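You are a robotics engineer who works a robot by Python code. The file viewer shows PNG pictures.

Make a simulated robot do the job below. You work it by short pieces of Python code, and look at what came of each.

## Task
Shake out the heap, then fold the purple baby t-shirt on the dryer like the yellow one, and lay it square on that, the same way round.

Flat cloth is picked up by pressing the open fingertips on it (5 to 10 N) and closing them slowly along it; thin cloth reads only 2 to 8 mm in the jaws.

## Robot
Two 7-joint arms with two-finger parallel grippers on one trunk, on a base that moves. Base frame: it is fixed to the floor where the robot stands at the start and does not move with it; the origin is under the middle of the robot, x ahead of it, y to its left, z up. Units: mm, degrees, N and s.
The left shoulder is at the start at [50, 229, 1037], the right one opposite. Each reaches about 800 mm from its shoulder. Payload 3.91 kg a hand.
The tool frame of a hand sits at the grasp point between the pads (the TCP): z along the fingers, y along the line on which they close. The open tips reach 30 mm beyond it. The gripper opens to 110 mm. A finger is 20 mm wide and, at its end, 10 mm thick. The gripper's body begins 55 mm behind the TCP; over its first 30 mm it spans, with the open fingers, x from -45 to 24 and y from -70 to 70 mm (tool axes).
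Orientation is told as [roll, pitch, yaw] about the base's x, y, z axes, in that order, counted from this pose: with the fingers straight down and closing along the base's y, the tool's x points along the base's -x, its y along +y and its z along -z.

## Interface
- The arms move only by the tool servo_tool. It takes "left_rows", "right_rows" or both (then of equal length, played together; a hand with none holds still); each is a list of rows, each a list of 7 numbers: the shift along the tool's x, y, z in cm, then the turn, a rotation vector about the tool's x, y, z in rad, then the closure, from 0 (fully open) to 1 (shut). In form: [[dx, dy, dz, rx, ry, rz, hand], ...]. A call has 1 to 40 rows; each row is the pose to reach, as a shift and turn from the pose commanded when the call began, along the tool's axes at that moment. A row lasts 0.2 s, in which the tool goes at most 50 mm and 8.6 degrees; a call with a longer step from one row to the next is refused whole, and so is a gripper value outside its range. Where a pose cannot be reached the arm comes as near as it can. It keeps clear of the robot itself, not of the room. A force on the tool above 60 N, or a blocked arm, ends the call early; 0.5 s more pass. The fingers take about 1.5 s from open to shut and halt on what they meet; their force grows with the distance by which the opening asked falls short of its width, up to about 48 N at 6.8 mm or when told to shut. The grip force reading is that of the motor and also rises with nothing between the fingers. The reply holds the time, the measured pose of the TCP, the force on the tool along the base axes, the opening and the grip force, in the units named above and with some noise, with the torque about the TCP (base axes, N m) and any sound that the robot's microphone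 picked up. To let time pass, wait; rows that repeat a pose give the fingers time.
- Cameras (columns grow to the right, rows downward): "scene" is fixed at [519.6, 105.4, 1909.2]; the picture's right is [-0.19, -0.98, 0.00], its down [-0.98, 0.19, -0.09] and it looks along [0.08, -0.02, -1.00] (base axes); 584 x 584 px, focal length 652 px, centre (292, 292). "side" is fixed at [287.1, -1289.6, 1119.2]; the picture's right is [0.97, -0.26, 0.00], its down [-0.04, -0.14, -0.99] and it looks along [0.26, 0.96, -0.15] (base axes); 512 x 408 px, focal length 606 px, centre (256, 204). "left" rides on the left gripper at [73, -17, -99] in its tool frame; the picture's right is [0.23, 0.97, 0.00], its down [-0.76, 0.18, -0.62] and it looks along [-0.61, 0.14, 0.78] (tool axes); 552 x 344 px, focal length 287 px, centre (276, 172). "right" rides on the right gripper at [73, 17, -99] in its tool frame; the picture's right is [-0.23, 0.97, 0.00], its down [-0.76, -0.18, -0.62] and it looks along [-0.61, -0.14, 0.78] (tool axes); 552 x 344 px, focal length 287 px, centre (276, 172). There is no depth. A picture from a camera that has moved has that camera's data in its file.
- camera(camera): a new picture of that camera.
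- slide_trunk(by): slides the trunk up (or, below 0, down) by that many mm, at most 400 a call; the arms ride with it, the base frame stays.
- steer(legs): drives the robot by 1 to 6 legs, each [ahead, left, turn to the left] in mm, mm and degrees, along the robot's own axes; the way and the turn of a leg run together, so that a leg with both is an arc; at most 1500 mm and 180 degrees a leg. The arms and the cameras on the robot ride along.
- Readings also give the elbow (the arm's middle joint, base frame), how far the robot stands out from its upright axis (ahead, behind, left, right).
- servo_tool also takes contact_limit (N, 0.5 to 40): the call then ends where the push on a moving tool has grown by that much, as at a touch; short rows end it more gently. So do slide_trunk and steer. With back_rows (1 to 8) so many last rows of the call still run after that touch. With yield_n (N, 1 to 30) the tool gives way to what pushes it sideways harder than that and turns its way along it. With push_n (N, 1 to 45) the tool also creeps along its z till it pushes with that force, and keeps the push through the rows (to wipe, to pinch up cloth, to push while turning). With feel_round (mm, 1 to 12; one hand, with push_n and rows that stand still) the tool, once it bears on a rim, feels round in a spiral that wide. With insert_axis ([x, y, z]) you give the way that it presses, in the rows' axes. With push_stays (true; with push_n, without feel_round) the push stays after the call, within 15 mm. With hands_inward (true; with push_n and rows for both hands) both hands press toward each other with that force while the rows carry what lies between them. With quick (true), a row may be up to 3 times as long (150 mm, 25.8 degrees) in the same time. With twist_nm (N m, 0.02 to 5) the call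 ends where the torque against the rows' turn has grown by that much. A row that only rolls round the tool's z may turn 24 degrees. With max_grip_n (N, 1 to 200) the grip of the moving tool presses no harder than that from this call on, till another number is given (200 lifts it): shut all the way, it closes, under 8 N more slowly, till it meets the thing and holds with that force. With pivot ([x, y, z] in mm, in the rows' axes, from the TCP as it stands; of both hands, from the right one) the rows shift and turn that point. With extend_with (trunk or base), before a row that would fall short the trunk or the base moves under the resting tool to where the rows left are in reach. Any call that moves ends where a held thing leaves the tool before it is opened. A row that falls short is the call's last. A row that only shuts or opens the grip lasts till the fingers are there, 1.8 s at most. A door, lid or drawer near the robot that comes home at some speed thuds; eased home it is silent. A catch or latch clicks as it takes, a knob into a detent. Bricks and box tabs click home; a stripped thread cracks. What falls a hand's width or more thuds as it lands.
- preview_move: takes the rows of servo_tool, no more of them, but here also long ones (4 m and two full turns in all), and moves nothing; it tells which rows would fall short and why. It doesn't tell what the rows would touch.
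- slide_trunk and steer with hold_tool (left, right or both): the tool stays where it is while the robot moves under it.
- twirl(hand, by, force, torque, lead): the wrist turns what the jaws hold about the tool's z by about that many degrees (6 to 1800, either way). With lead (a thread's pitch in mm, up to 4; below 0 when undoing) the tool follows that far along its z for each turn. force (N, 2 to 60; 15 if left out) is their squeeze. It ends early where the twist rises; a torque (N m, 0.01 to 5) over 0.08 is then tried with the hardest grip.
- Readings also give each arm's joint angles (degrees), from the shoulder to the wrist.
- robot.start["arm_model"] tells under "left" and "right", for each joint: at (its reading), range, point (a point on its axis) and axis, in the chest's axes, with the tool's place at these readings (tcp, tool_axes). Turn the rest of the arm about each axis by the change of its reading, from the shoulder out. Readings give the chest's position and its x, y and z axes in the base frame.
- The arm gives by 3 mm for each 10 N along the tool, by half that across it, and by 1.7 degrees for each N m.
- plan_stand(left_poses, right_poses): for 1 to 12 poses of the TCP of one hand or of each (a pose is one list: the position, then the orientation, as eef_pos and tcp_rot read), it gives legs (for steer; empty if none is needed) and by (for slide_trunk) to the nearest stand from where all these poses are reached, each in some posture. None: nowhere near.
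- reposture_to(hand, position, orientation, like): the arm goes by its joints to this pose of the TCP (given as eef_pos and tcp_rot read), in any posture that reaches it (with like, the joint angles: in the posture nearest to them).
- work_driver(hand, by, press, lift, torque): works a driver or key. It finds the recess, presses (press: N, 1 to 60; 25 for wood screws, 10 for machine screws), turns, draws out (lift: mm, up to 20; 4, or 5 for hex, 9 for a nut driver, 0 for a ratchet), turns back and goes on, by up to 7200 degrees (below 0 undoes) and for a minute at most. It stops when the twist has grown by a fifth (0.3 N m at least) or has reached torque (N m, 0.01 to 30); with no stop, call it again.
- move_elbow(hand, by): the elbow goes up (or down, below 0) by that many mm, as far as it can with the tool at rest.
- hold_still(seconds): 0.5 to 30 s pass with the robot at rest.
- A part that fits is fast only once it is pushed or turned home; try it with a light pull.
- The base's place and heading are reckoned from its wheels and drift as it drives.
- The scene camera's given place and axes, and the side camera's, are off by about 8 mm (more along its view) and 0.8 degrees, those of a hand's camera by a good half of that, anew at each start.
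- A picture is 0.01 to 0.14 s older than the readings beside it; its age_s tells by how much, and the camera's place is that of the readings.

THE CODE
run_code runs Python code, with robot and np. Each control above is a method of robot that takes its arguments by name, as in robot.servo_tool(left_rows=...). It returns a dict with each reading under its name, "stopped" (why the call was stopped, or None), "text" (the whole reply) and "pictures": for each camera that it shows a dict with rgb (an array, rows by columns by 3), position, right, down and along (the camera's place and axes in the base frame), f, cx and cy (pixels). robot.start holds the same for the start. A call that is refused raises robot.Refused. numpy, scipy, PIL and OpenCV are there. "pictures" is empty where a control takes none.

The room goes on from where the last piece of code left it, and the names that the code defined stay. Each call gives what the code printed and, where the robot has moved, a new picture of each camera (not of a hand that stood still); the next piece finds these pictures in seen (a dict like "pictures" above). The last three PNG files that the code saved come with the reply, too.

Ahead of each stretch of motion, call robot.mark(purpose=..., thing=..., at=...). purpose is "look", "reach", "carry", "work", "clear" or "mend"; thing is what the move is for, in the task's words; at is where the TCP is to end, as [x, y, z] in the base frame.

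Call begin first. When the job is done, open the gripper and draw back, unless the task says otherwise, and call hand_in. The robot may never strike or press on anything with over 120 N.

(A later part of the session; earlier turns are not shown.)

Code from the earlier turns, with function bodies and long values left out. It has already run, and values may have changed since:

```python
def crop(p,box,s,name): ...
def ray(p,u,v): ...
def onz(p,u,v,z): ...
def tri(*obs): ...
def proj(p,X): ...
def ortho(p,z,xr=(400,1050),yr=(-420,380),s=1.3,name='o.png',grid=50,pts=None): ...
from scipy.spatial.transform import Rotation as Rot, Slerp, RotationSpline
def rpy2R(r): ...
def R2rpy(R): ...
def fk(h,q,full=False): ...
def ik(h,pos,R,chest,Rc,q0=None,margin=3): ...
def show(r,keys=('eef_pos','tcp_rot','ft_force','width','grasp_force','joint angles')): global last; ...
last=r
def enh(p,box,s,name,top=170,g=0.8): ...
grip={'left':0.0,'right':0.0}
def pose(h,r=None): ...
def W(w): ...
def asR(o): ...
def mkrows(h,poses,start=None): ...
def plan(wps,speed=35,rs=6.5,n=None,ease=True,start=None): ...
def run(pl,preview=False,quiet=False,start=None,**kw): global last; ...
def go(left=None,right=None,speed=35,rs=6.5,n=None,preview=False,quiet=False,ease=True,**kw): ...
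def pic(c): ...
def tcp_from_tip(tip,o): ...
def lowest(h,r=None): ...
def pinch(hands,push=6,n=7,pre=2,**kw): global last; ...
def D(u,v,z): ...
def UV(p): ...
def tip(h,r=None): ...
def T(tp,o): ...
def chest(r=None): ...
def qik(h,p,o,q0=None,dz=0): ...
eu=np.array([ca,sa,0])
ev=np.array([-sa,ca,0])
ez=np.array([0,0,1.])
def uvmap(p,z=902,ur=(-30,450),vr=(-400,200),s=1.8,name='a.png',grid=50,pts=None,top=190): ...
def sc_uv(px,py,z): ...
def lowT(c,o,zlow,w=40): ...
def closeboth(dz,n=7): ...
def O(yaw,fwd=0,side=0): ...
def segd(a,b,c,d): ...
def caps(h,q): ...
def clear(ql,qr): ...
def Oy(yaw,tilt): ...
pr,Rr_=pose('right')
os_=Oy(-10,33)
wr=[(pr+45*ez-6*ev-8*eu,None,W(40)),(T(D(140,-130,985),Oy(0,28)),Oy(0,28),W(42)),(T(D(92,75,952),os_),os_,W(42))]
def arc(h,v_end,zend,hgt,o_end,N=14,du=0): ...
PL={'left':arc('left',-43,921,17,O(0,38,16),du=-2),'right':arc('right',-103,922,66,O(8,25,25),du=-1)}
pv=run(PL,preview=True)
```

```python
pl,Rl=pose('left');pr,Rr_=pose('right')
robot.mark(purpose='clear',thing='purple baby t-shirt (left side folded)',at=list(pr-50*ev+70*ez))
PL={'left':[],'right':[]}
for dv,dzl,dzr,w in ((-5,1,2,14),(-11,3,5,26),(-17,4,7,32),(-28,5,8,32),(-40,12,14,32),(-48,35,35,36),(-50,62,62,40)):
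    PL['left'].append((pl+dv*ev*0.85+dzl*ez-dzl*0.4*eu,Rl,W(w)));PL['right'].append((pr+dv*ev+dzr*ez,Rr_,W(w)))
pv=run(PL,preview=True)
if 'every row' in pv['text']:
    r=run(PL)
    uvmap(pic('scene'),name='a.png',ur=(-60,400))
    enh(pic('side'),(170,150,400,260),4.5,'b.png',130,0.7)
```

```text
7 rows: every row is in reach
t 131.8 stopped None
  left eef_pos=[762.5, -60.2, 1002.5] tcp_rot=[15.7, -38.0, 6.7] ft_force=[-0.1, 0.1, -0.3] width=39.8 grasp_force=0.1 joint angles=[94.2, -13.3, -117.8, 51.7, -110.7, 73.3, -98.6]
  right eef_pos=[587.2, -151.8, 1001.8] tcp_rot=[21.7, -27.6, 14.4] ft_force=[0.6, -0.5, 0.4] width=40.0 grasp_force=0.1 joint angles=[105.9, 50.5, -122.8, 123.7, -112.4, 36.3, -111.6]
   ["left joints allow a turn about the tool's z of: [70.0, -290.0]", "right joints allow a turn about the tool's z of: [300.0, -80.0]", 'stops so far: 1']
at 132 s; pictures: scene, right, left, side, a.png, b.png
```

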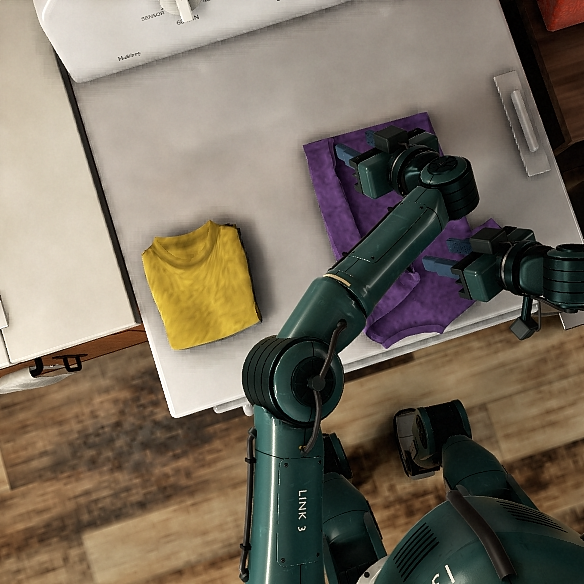

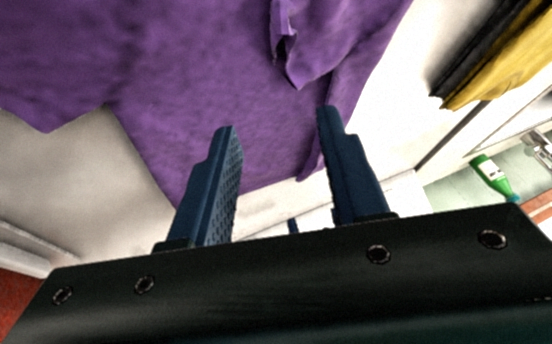

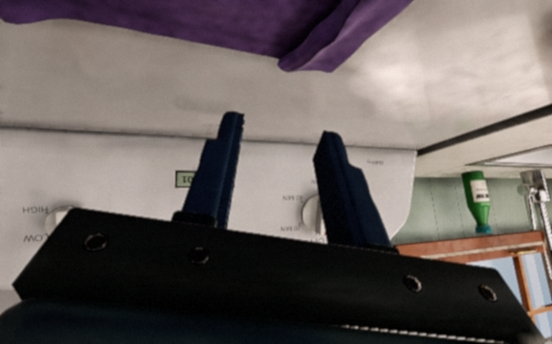

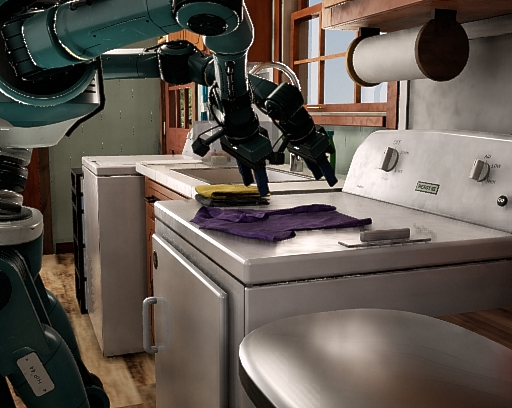

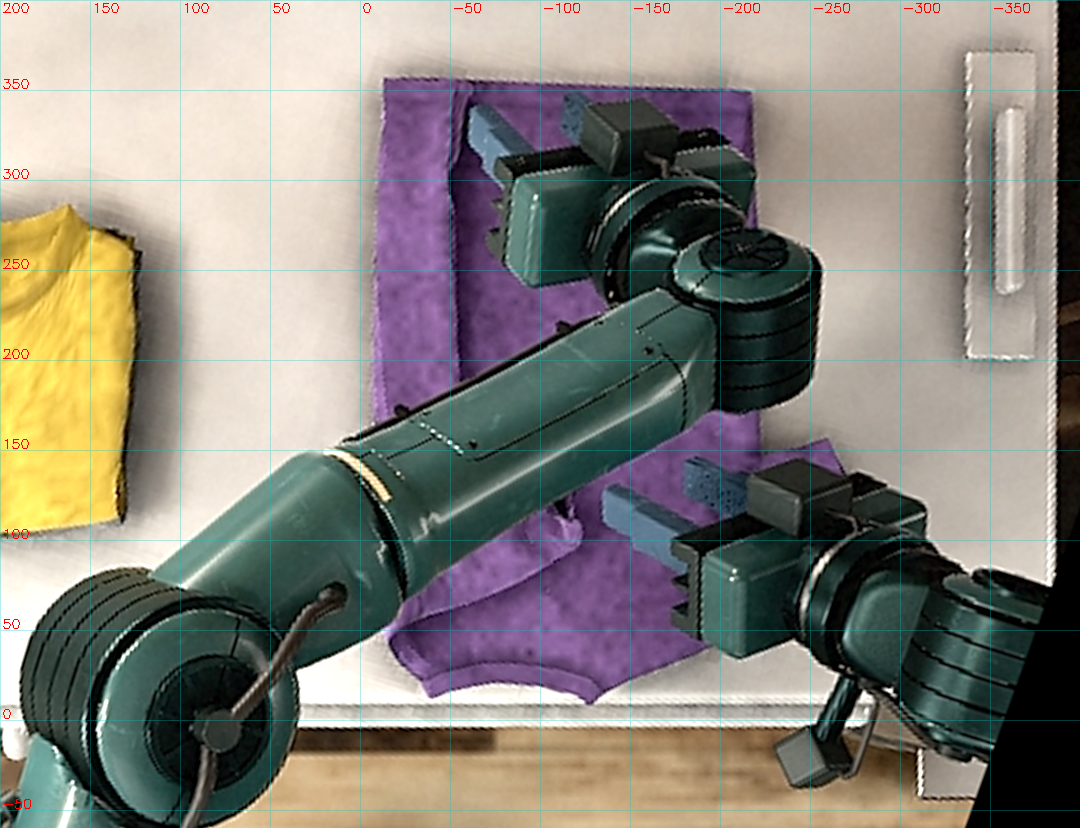

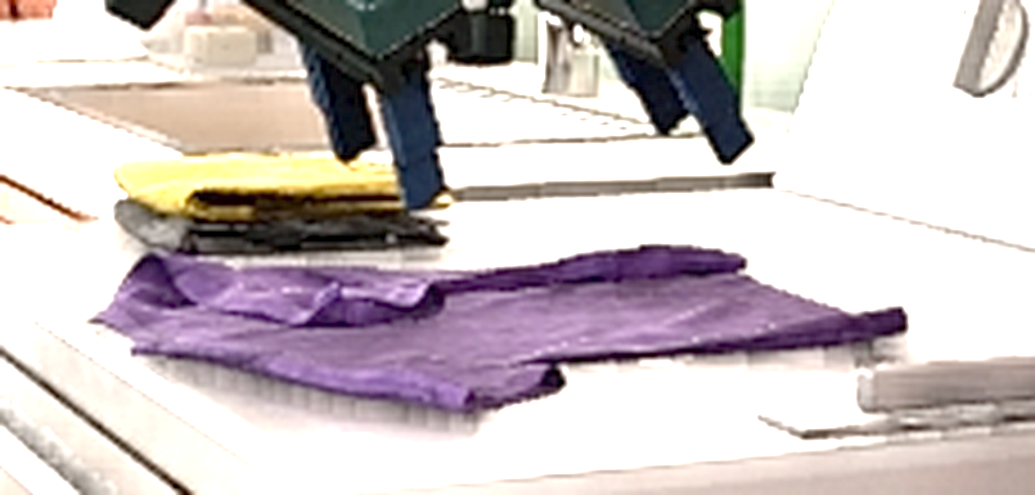

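```python
robot.mark(purpose='reach',thing='purple baby t-shirt (right sleeve and hem corner)',at=list(D(90,-287,930)))
r=robot.steer(legs=[[-5,-150,0]],hold_tool='left');show(r);print(r['robot x, y, heading'],r['chest position'])
uvmap(pic('scene'),name='a.png',ur=(-60,400));
```

```text
t 135.2 stopped None
  left eef_pos=[763.5, -60.4, 1001.4] tcp_rot=[15.7, -37.7, 6.7] ft_force=[-0.1, -0.1, -0.1] width=39.8 grasp_force=0.1 joint angles=[100.6, 11.6, -122.1, 77.6, -116.1, 67.6, -94.8]
  right eef_pos=[595.7, -301.5, 1001.3] tcp_rot=[21.7, -27.6, 14.3] ft_force=[0.7, -0.3, 0.3] width=40.0 grasp_force=0.1 joint angles=[105.9, 50.5, -122.8, 123.6, -112.5, 36.3, -111.5]
   ['stops so far: 1']
[151.6, -215.6, 4.7] [152.9, -218.0, 1226.6]
at 135 s; pictures: scene, right, side, a.png
```

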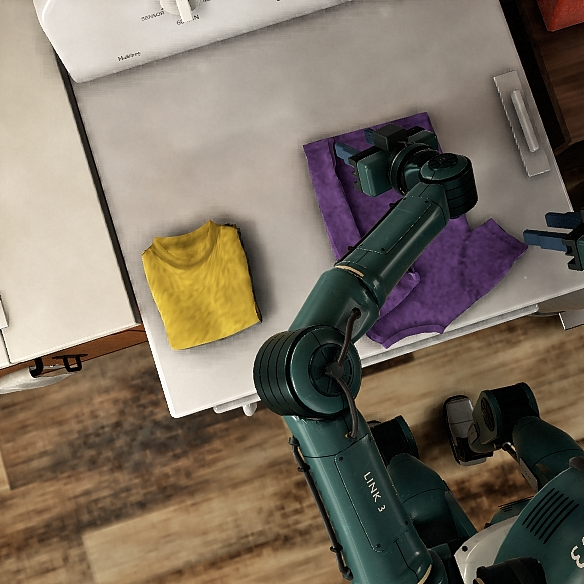

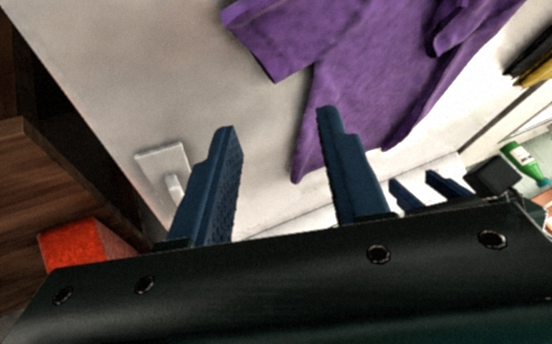

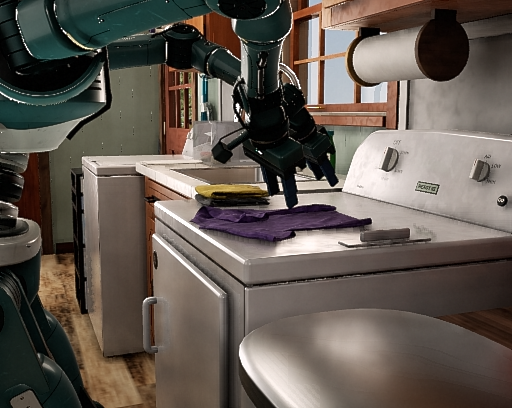

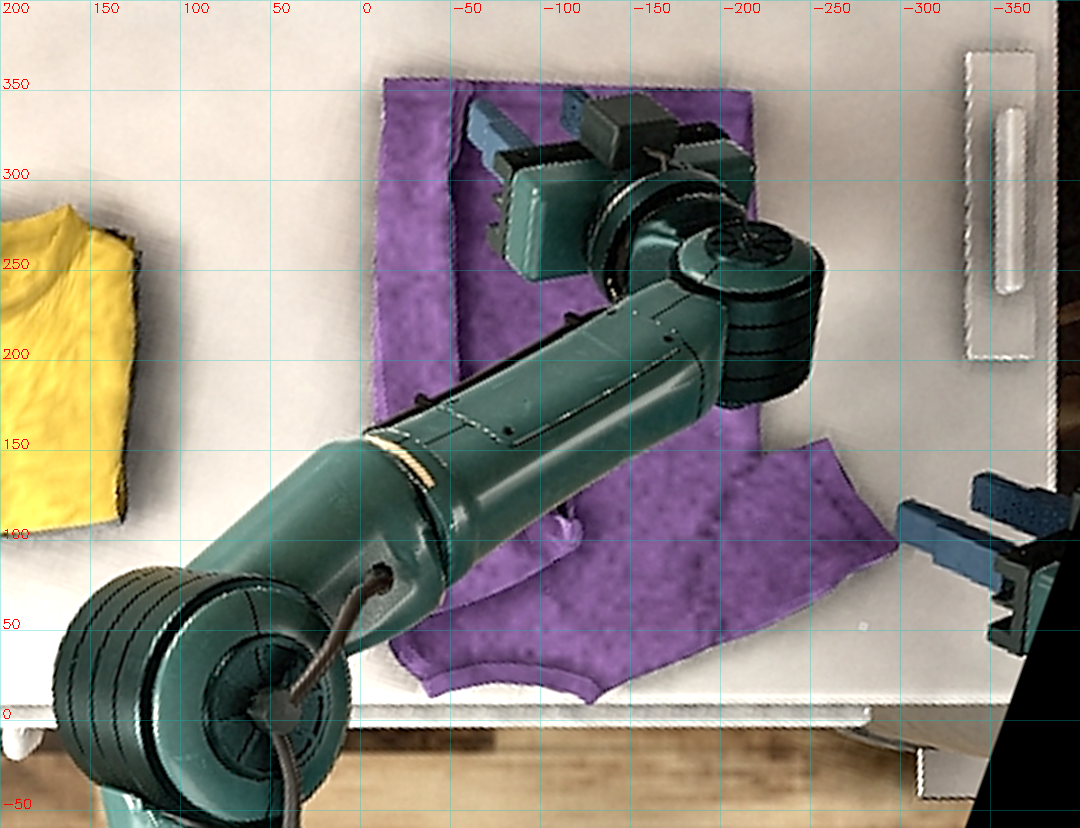

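```python
oh2=O(0,26,0);os2=Oy(10,33)
wl=[(T(D(170,-85,995),O(3,34,5)),O(3,34,5),W(42)),(T(D(95,-170,975),Oy(8,33)),Oy(8,33),W(42)),(T(D(88,-285,950),os2),os2,W(42))]
wr=[(T(D(200,-315,995),O(4,26,12)),O(4,26,12),W(42)),(T(D(295,-265,975),O(0,26,4)),O(0,26,4),W(42)),(T(D(308,-211,950),oh2),oh2,W(42))]
PL=plan({'left':wl,'right':wr})
ql=last['left_joint angles'];qr=last['right_joint angles']
for a,b in list(zip(PL['left'],PL['right']))[1::2]:
    ql,e1=qik('left',a[0],a[1],ql);qr,e2=qik('right',b[0],b[1],qr);print(e1,e2,clear(ql,qr))
pv=run(PL,preview=True)
```

```text
0.0 0.0 [(102, 'hand', 'body'), (105, 'fore', 'body')]
0.0 0.0 [(73, 'body', 'body'), (108, 'hand', 'body')]
0.0 0.0 [(79, 'body', 'body'), (101, 'body', 'cam')]
0.0 0.0 [(55, 'body', 'cam'), (96, 'hand', 'cam')]
0.0 0.0 [(62, 'body', 'cam'), (68, 'fing', 'cam')]
0.0 0.0 [(51, 'hand', 'fore'), (54, 'fore', 'fore')]
13 rows: every row is in reach
at 135 s; pictures: scene, side
```

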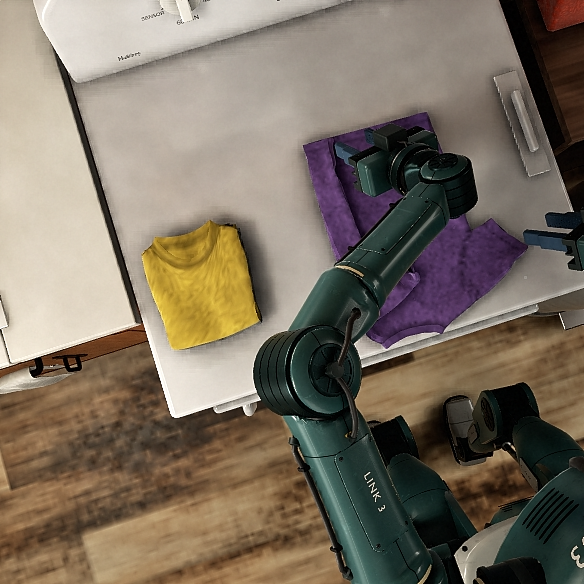

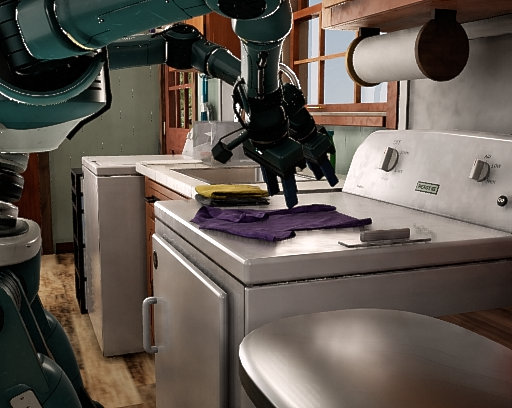

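```python
r=run(PL)
print(clear(last['left_joint angles'],last['right_joint angles']))
uvmap(pic('left'),z=903,ur=(30,190),vr=(-360,-200),s=4,name='a.png',grid=20)
uvmap(pic('right'),z=902,ur=(230,390),vr=(-300,-140),s=4,name='b.png',grid=20);
```

```text
t 138.3 stopped None
  left eef_pos=[578.8, -276.5, 971.0] tcp_rot=[0.0, -32.8, 16.6] ft_force=[0.0, 0.2, 0.0] width=42.8 grasp_force=0.0 joint angles=[95.1, -9.3, -111.9, 93.6, -116.2, 82.4, -58.8]
  right eef_pos=[791.3, -175.9, 972.4] tcp_rot=[0.3, -25.9, 6.2] ft_force=[-0.1, -0.5, 0.4] width=43.0 grasp_force=0.0 joint angles=[94.4, 1.5, -118.1, 56.4, -93.5, 54.1, -120.1]
   ["left joints allow a turn about the tool's z of: [120.0, -260.0]", "right joints allow a turn about the tool's z of: [290.0, -50.0]", 'stops so far: 1']
[(49, 'hand', 'fore'), (52, 'fore', 'fore')]
at 138 s; pictures: scene, right, left, side, a.png, b.png
```

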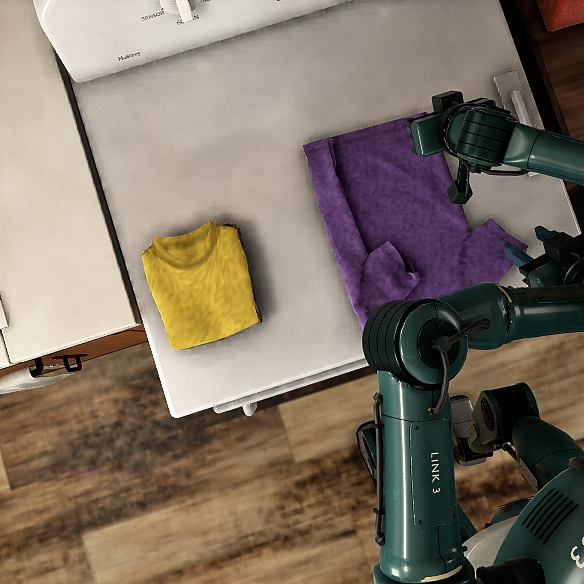

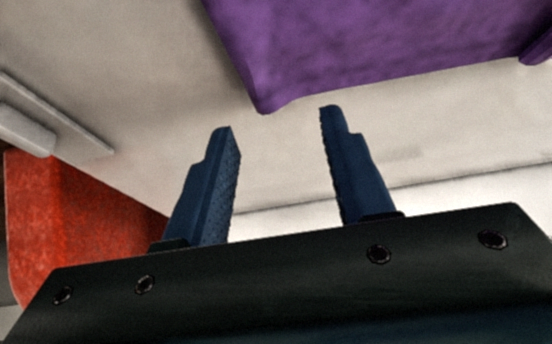

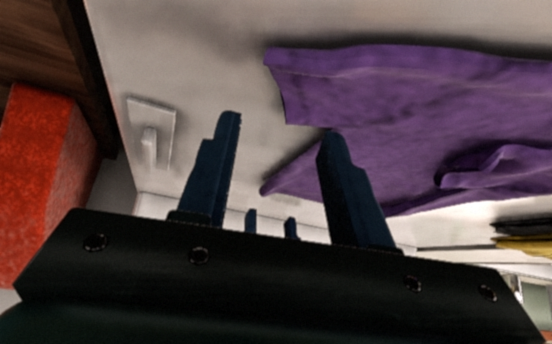

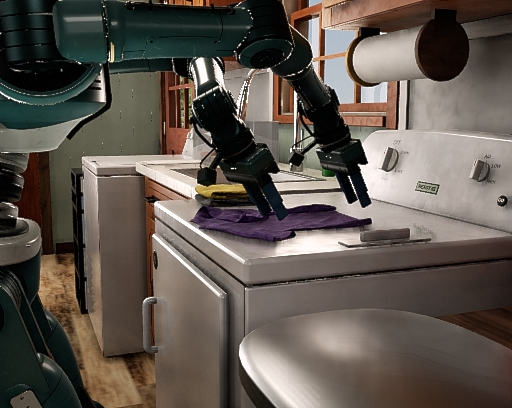

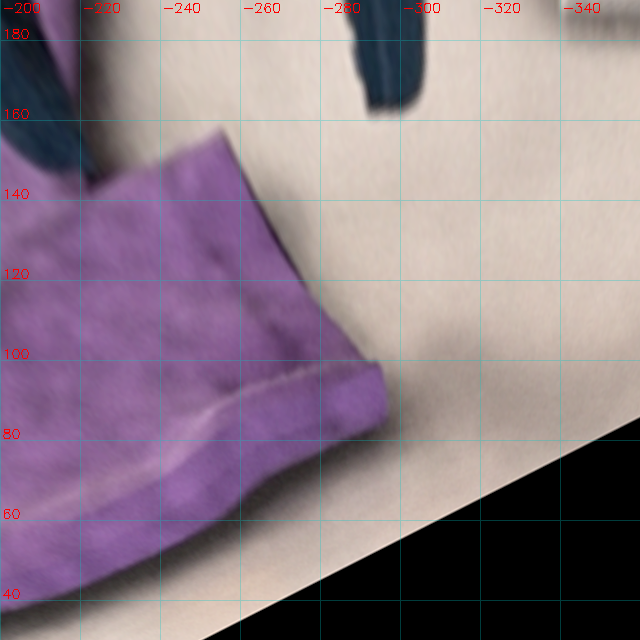

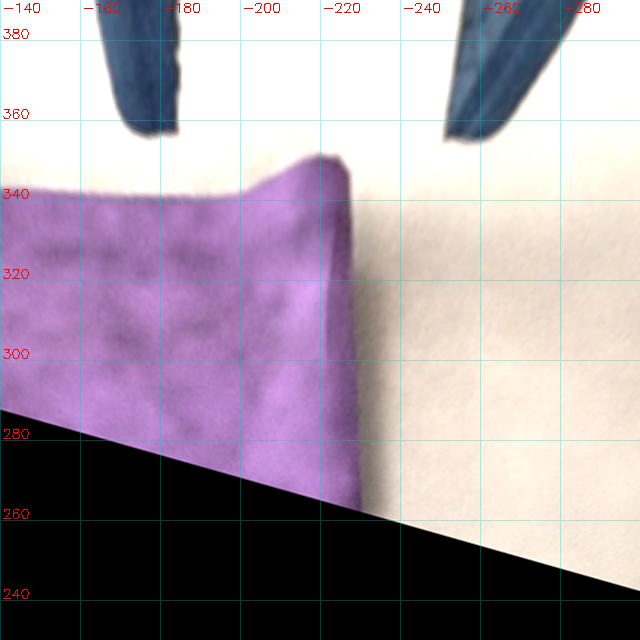

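```python
def pinch2(sh,push=5,n=7,pre=3):
    args={}
    for h,s in sh.items():
        g0=grip[h];args[h+'_rows']=[[0,0,0,0,0,0,g0]]*pre+[[0,float(s/10*(i+1)/n),0,0,0,0,float(g0+(1-g0)*(i+1)/n)] for i in range(n)]
        args[h+'_rows'][-1][-1]=1.0;args[h+'_rows'].append(list(args[h+'_rows'][-1]))
    r=robot.servo_tool(**args,push_n=push)
    for h in sh: grip[h]=1.0
    show(r);return r
r=go(left=[(lowT((96,-278),os2,904,42),os2)],right=[(lowT((317,-217),oh2,904,34),oh2,W(34))],speed=20,quiet=True)
robot.mark(purpose='work',thing='purple baby t-shirt (pinch the right sleeve and hem corner)',at=list(lowT((95,-259),os2,900,5)))
r=pinch2({'left':19,'right':15})
print(lowest('left'),lowest('right'),UV(tip('left')),UV(tip('right')))
enh(pic('left'),(100,0,450,240),3,'b.png',150)
enh(pic('right'),(100,0,450,240),3,'c.png',150)
uvmap(pic('scene'),name='a.png',ur=(-60,400));
```

```text
t 142.1 stopped None
  left eef_pos=[586.0, -250.6, 930.7] tcp_rot=[0.3, -33.3, 16.5] ft_force=[0.2, -0.7, 4.2] width=3.2 grasp_force=48.3 joint angles=[91.9, -6.8, -117.2, 94.1, -121.1, 78.6, -57.0]
  right eef_pos=[804.3, -166.2, 932.6] tcp_rot=[-0.5, -26.4, 6.9] ft_force=[0.2, -1.2, 5.4] width=3.6 grasp_force=14.5 joint angles=[87.7, -3.7, -118.5, 44.7, -94.0, 51.6, -124.9]
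   ["left joints allow a turn about the tool's z of: [120.0, -260.0]", "right joints allow a turn about the tool's z of: [300.0, -40.0]", 'stops so far: 1']
900.09388262189 901.2067172671188 [  97.4 -259.3  909.8] [ 321.5 -202.8  910.2]
at 142 s; pictures: scene, right, left, side, b.png, c.png, a.png
```

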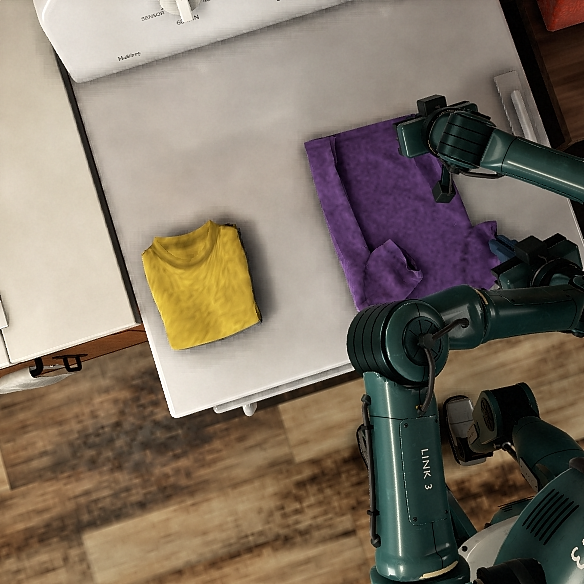

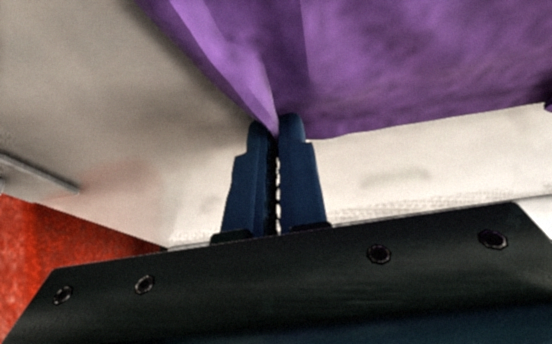

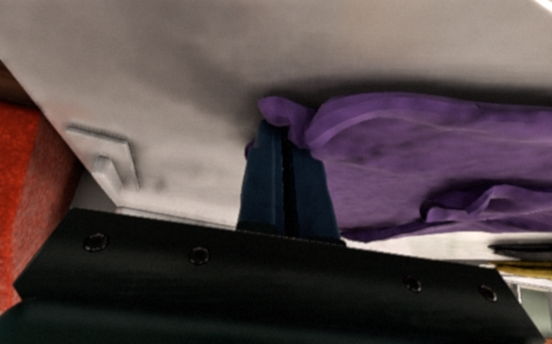

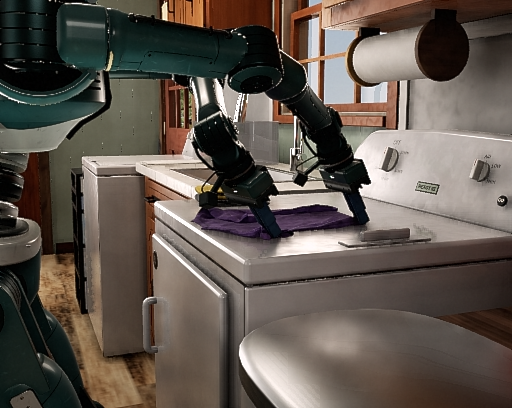

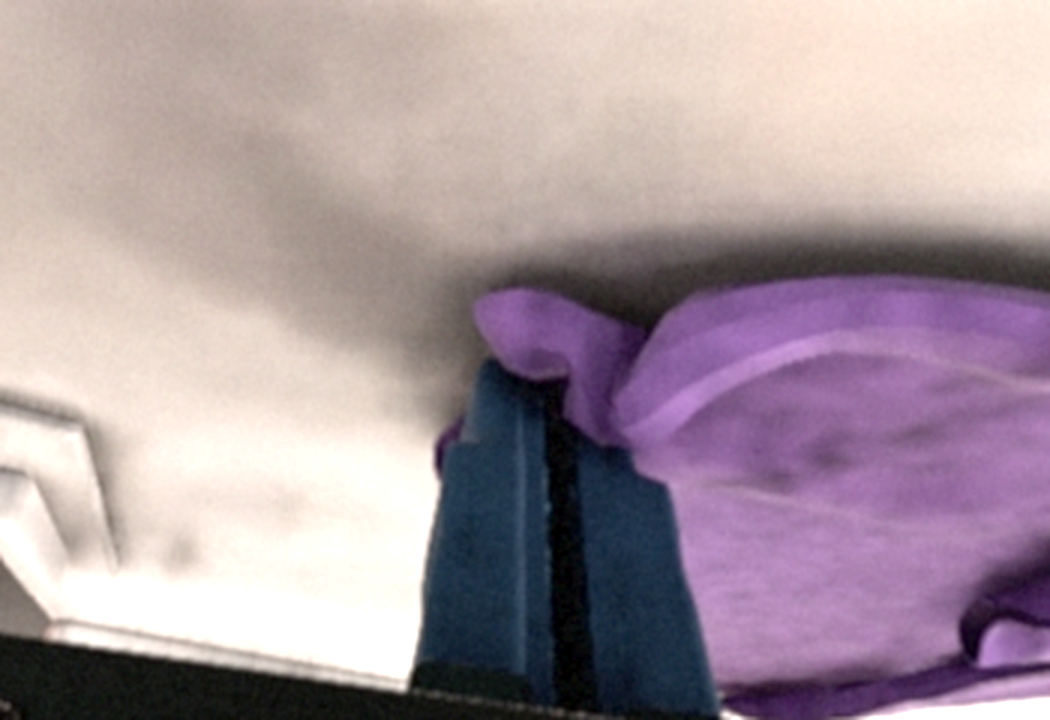

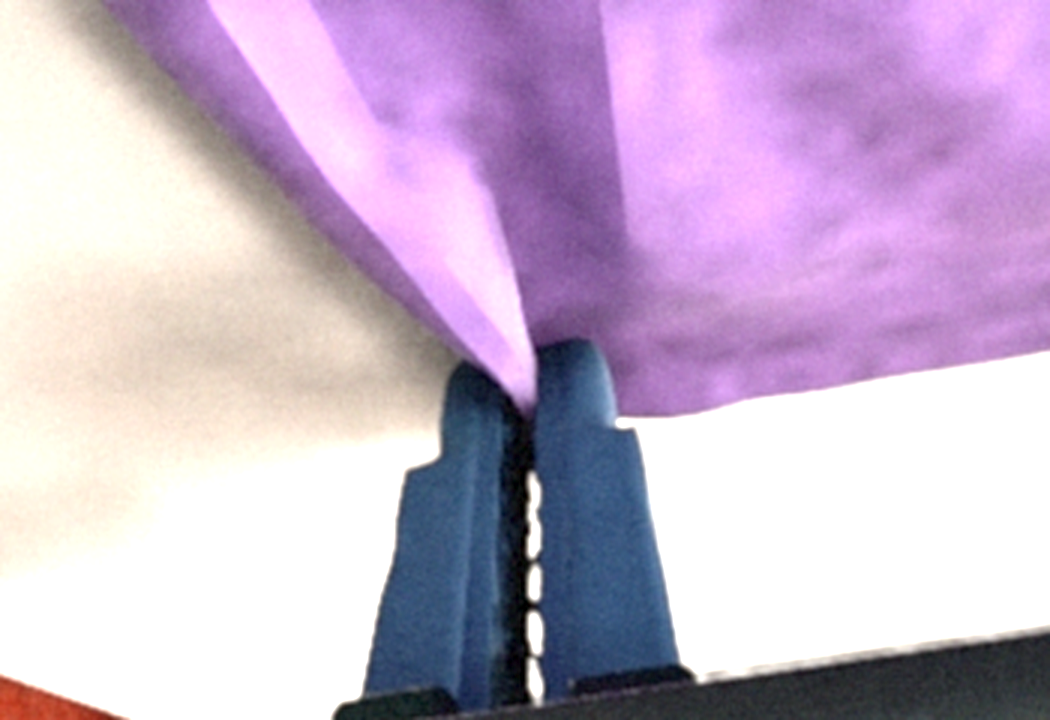

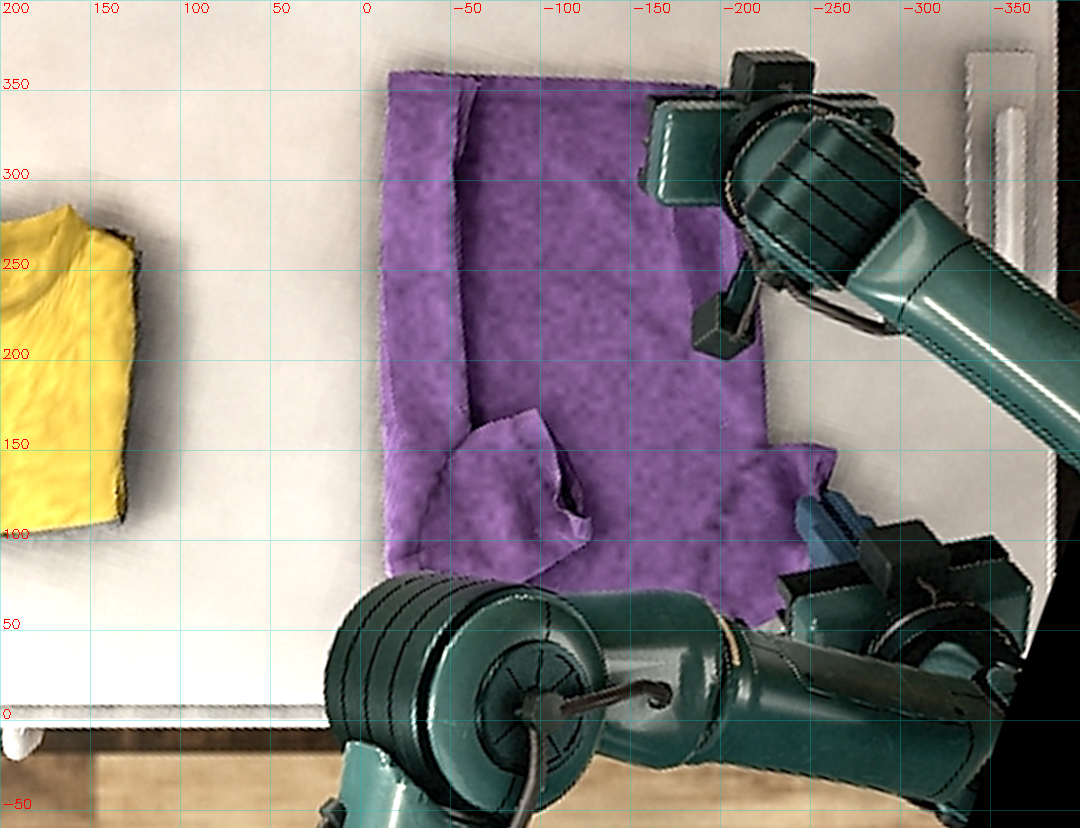

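```python
PL={'right':arc('right',-156,921,17,O(0,42,-12),du=0),'left':arc('left',-80,930,62,O(-8,25,-25),du=3)}
ql=last['left_joint angles'];qr=last['right_joint angles']
for a,b in list(zip(PL['left'],PL['right']))[1::2]:
    ql,e1=qik('left',a[0],a[1],ql);qr,e2=qik('right',b[0],b[1],qr);print(e1,e2,clear(ql,qr))
pv=run(PL,preview=True)
```

```text
0.0 0.0 [(40, 'hand', 'fore'), (43, 'fore', 'fore')]
0.0 0.0 [(43, 'hand', 'fore'), (49, 'body', 'fore')]
0.0 0.0 [(34, 'body', 'fore'), (50, 'fing', 'cam')]
0.0 0.0 [(37, 'body', 'fore'), (42, 'fing', 'cam')]
0.0 0.0 [(34, 'fing', 'cam'), (41, 'body', 'fore')]
0.0 0.0 [(30, 'fing', 'cam'), (41, 'body', 'fore')]
0.0 0.0 [(30, 'fing', 'cam'), (43, 'body', 'fore')]
14 rows: every row is in reach
at 142 s; pictures: scene, side
```

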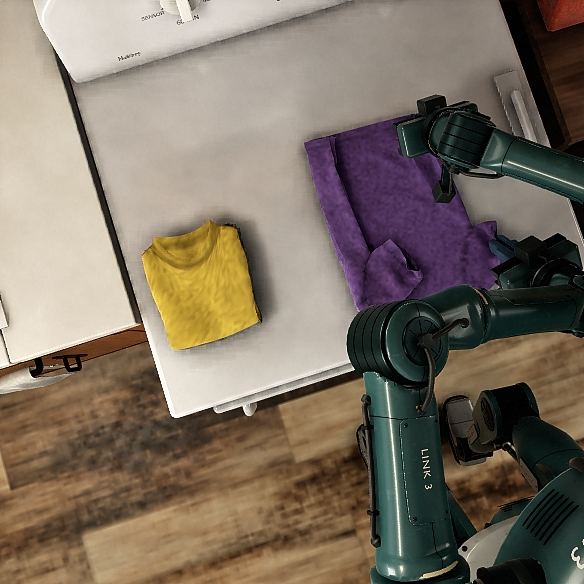

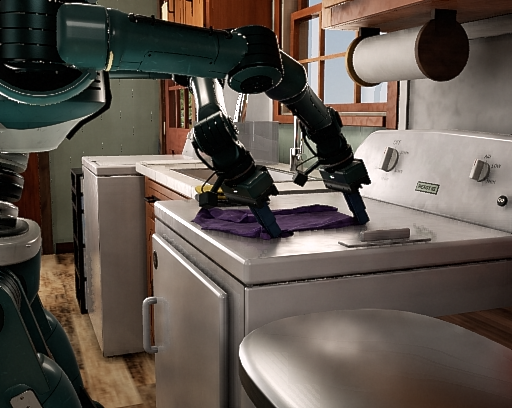

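```python
PL={'right':arc('right',-156,920,17,O(0,36,-10),du=0),'left':arc('left',-80,930,62,O(-8,32,-25),du=3)}
pv=run(PL,preview=True)
if 'every row' in pv['text']:
    robot.mark(purpose='work',thing='purple baby t-shirt (fold the right side in)',at=list(PL['left'][-1][0]))
    r=run(PL)
    print(clear(last['left_joint angles'],last['right_joint angles']))
    uvmap(pic('scene'),name='a.png',ur=(-60,400))
    enh(pic('side'),(170,150,400,260),4.5,'b.png',130,0.7)
```

```text
14 rows: every row is in reach
t 145.4 stopped None
  left eef_pos=[569.8, -58.1, 946.2] tcp_rot=[-20.4, -34.9, -2.5] ft_force=[0.1, 0.1, -0.3] width=3.2 grasp_force=47.6 joint angles=[92.2, 51.8, -121.5, 125.1, -145.4, 37.9, -91.8]
  right eef_pos=[794.2, -115.7, 937.3] tcp_rot=[-9.9, -35.7, 6.8] ft_force=[-0.6, -0.6, 0.3] width=3.6 grasp_force=14.5 joint angles=[84.3, -15.8, -118.6, 36.5, -110.3, 58.9, -110.9]
   ["left joints allow a turn about the tool's z of: [110.0, -350.0]", "right joints allow a turn about the tool's z of: [290.0, -60.0]", 'stops so far: 1']
[(52, 'fing', 'cam'), (78, 'body', 'cam')]
at 145 s; pictures: scene, right, left, side, a.png, b.png
```

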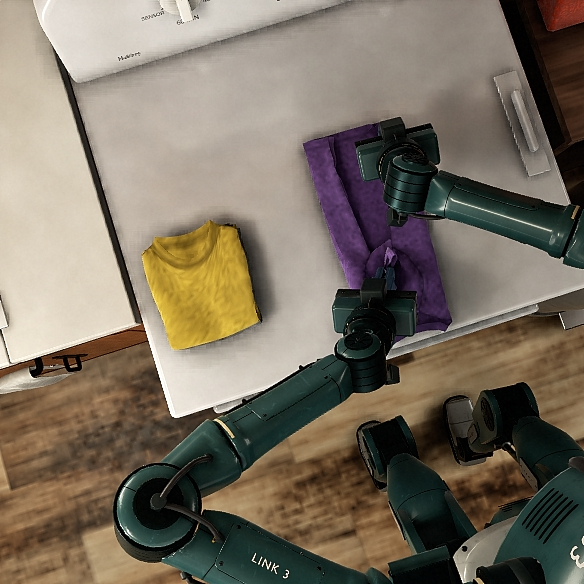

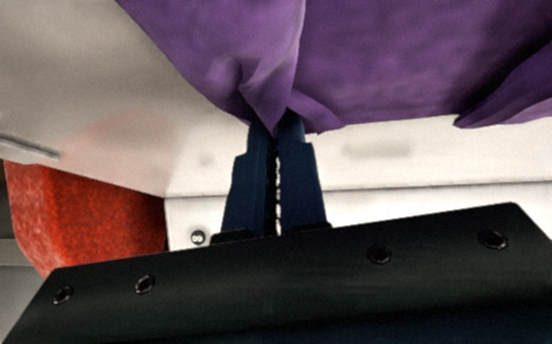

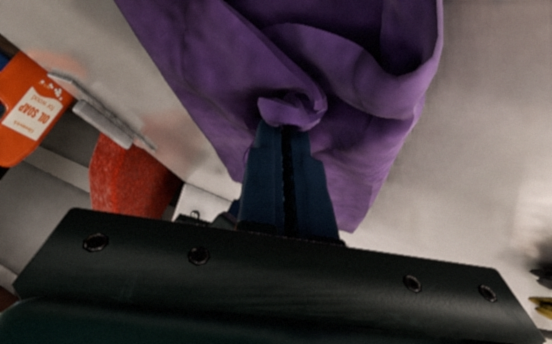

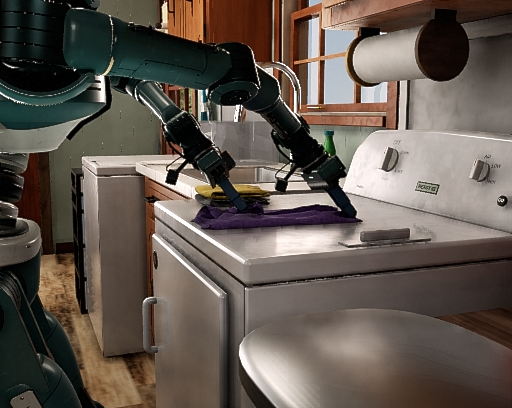

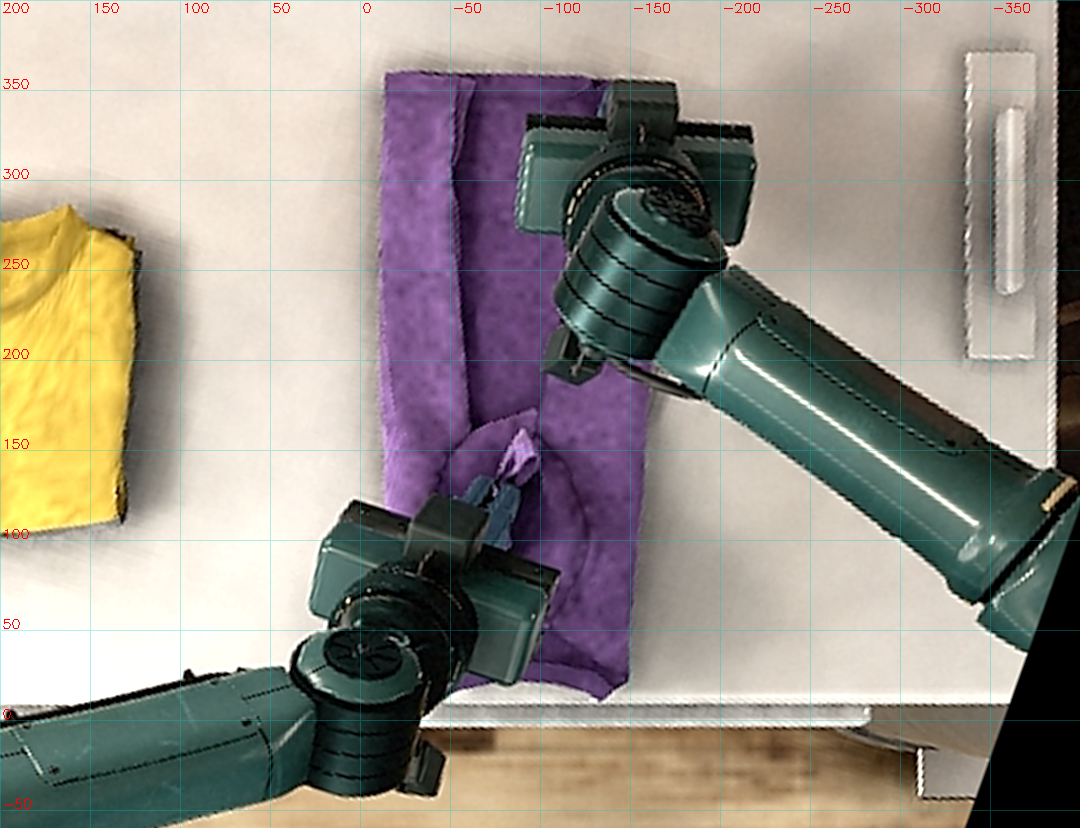

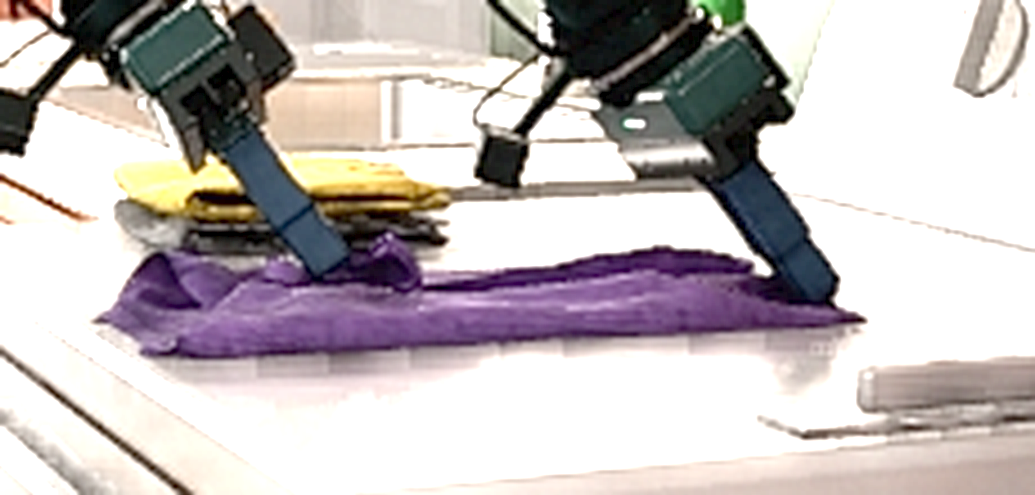

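```python
pl,Rl=pose('left')
r=go(left=[(pl-18*ev-3*ez,None)],n=3)
uvmap(pic('scene'),name='a.png',ur=(-60,400));
```

```text
t 146.3 stopped None
  left eef_pos=[571.5, -76.1, 943.8] tcp_rot=[-20.3, -34.9, -2.6] ft_force=[0.2, -0.1, 0.0] width=3.2 grasp_force=47.8 joint angles=[90.4, 48.3, -119.7, 124.5, -146.5, 40.3, -89.3]
  right eef_pos=[794.3, -115.8, 937.6] tcp_rot=[-9.9, -35.7, 6.7] ft_force=[-0.7, -0.6, 0.3] width=3.6 grasp_force=14.7 joint angles=[84.3, -15.8, -118.7, 36.5, -110.2, 58.9, -110.9]
   ["left joints allow a turn about the tool's z of: [110.0, -350.0]", 'stops so far: 1']
at 146 s; pictures: scene, left, side, a.png
```

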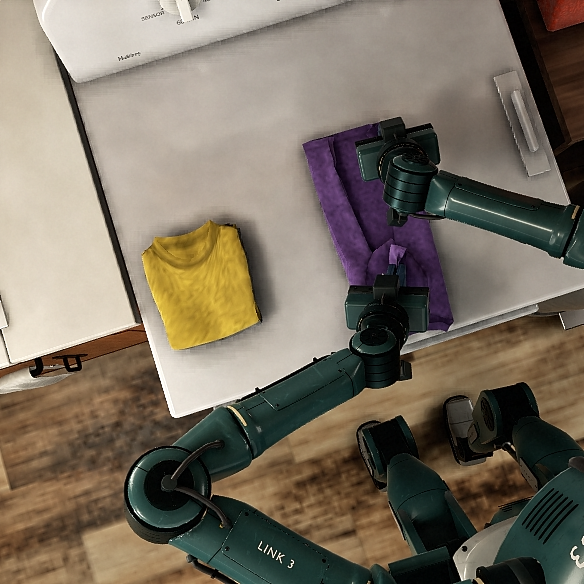

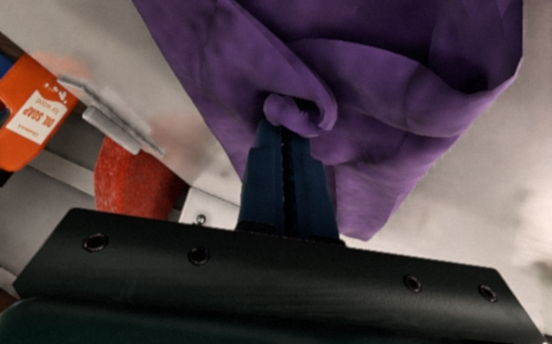

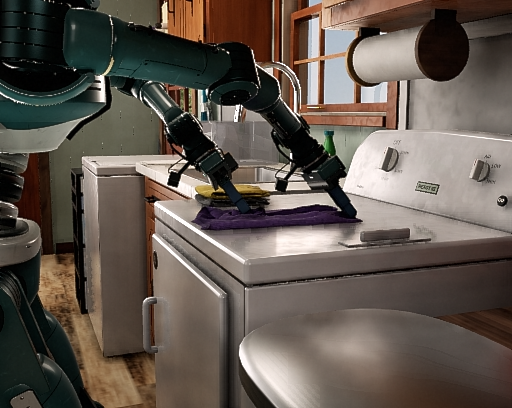

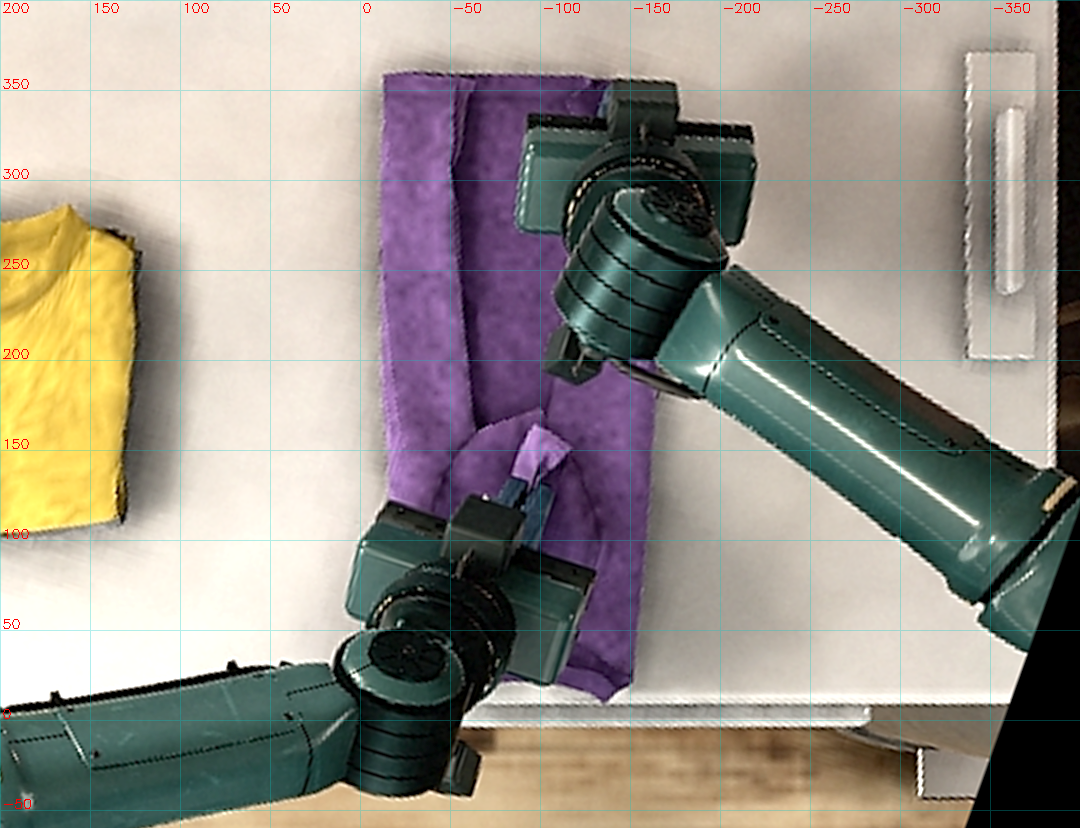

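```python
pl,Rl=pose('left');pr,Rr_=pose('right')
robot.mark(purpose='clear',thing='purple baby t-shirt (right side folded)',at=list(pl+50*ev+60*ez))
PL={'left':[],'right':[]}
for dv,dzr,dzl,w in ((5,1,2,14),(11,2,5,26),(17,3,8,32),(28,4,9,32),(40,12,15,32),(46,35,35,36)):
    PL['right'].append((pr+dv*ev*0.8+dzr*ez-dzr*0.5*eu,Rr_,W(w)));PL['left'].append((pl+dv*ev+dzl*ez,Rl,W(w)))
pv=run(PL,preview=True)
if 'every row' in pv['text']:
    r=run(PL,quiet=True)
    a=O(50,15,-28);b=O(-50,15,25)
    wl=[(T(D(70,40,1010),a),a,W(44))];wr=[(T(D(170,-230,1010),b),b,W(44))]
    pv=go(left=wl,right=wr,preview=True)
    if 'every row' in pv['text']:
        robot.mark(purpose='reach',thing='purple baby t-shirt (shoulders)',at=list(D(40,-35,935)))
        r=go(left=wl,right=wr,rs=7.5)
    uvmap(pic('scene'),name='a.png',ur=(-40,400),vr=(-280,100),s=2.4,z=908)
    enh(pic('side'),(170,150,400,260),4.5,'b.png',130,0.7)
```

```text
6 rows: every row is in reach
13 rows: every row is in reach
t 151.0 stopped None
  left eef_pos=[531.6, 58.5, 1031.5] tcp_rot=[-29.9, 10.0, 49.8] ft_force=[0.0, 0.0, -0.2] width=44.8 grasp_force=0.1 joint angles=[105.8, 78.1, -114.1, 124.2, -81.4, 51.2, -91.2]
  right eef_pos=[661.9, -218.9, 1031.8] tcp_rot=[27.9, 8.3, -38.3] ft_force=[0.5, 0.0, 0.5] width=42.2 grasp_force=0.1 joint angles=[91.8, 33.9, -97.4, 98.7, -90.9, 54.4, -69.7]
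   ["left joints allow a turn about the tool's z of: [80.0, -260.0]", "right joints allow a turn about the tool's z of: [240.0, -100.0]", 'stops so far: 1']
at 151 s; pictures: scene, right, left, side, a.png, b.png
```

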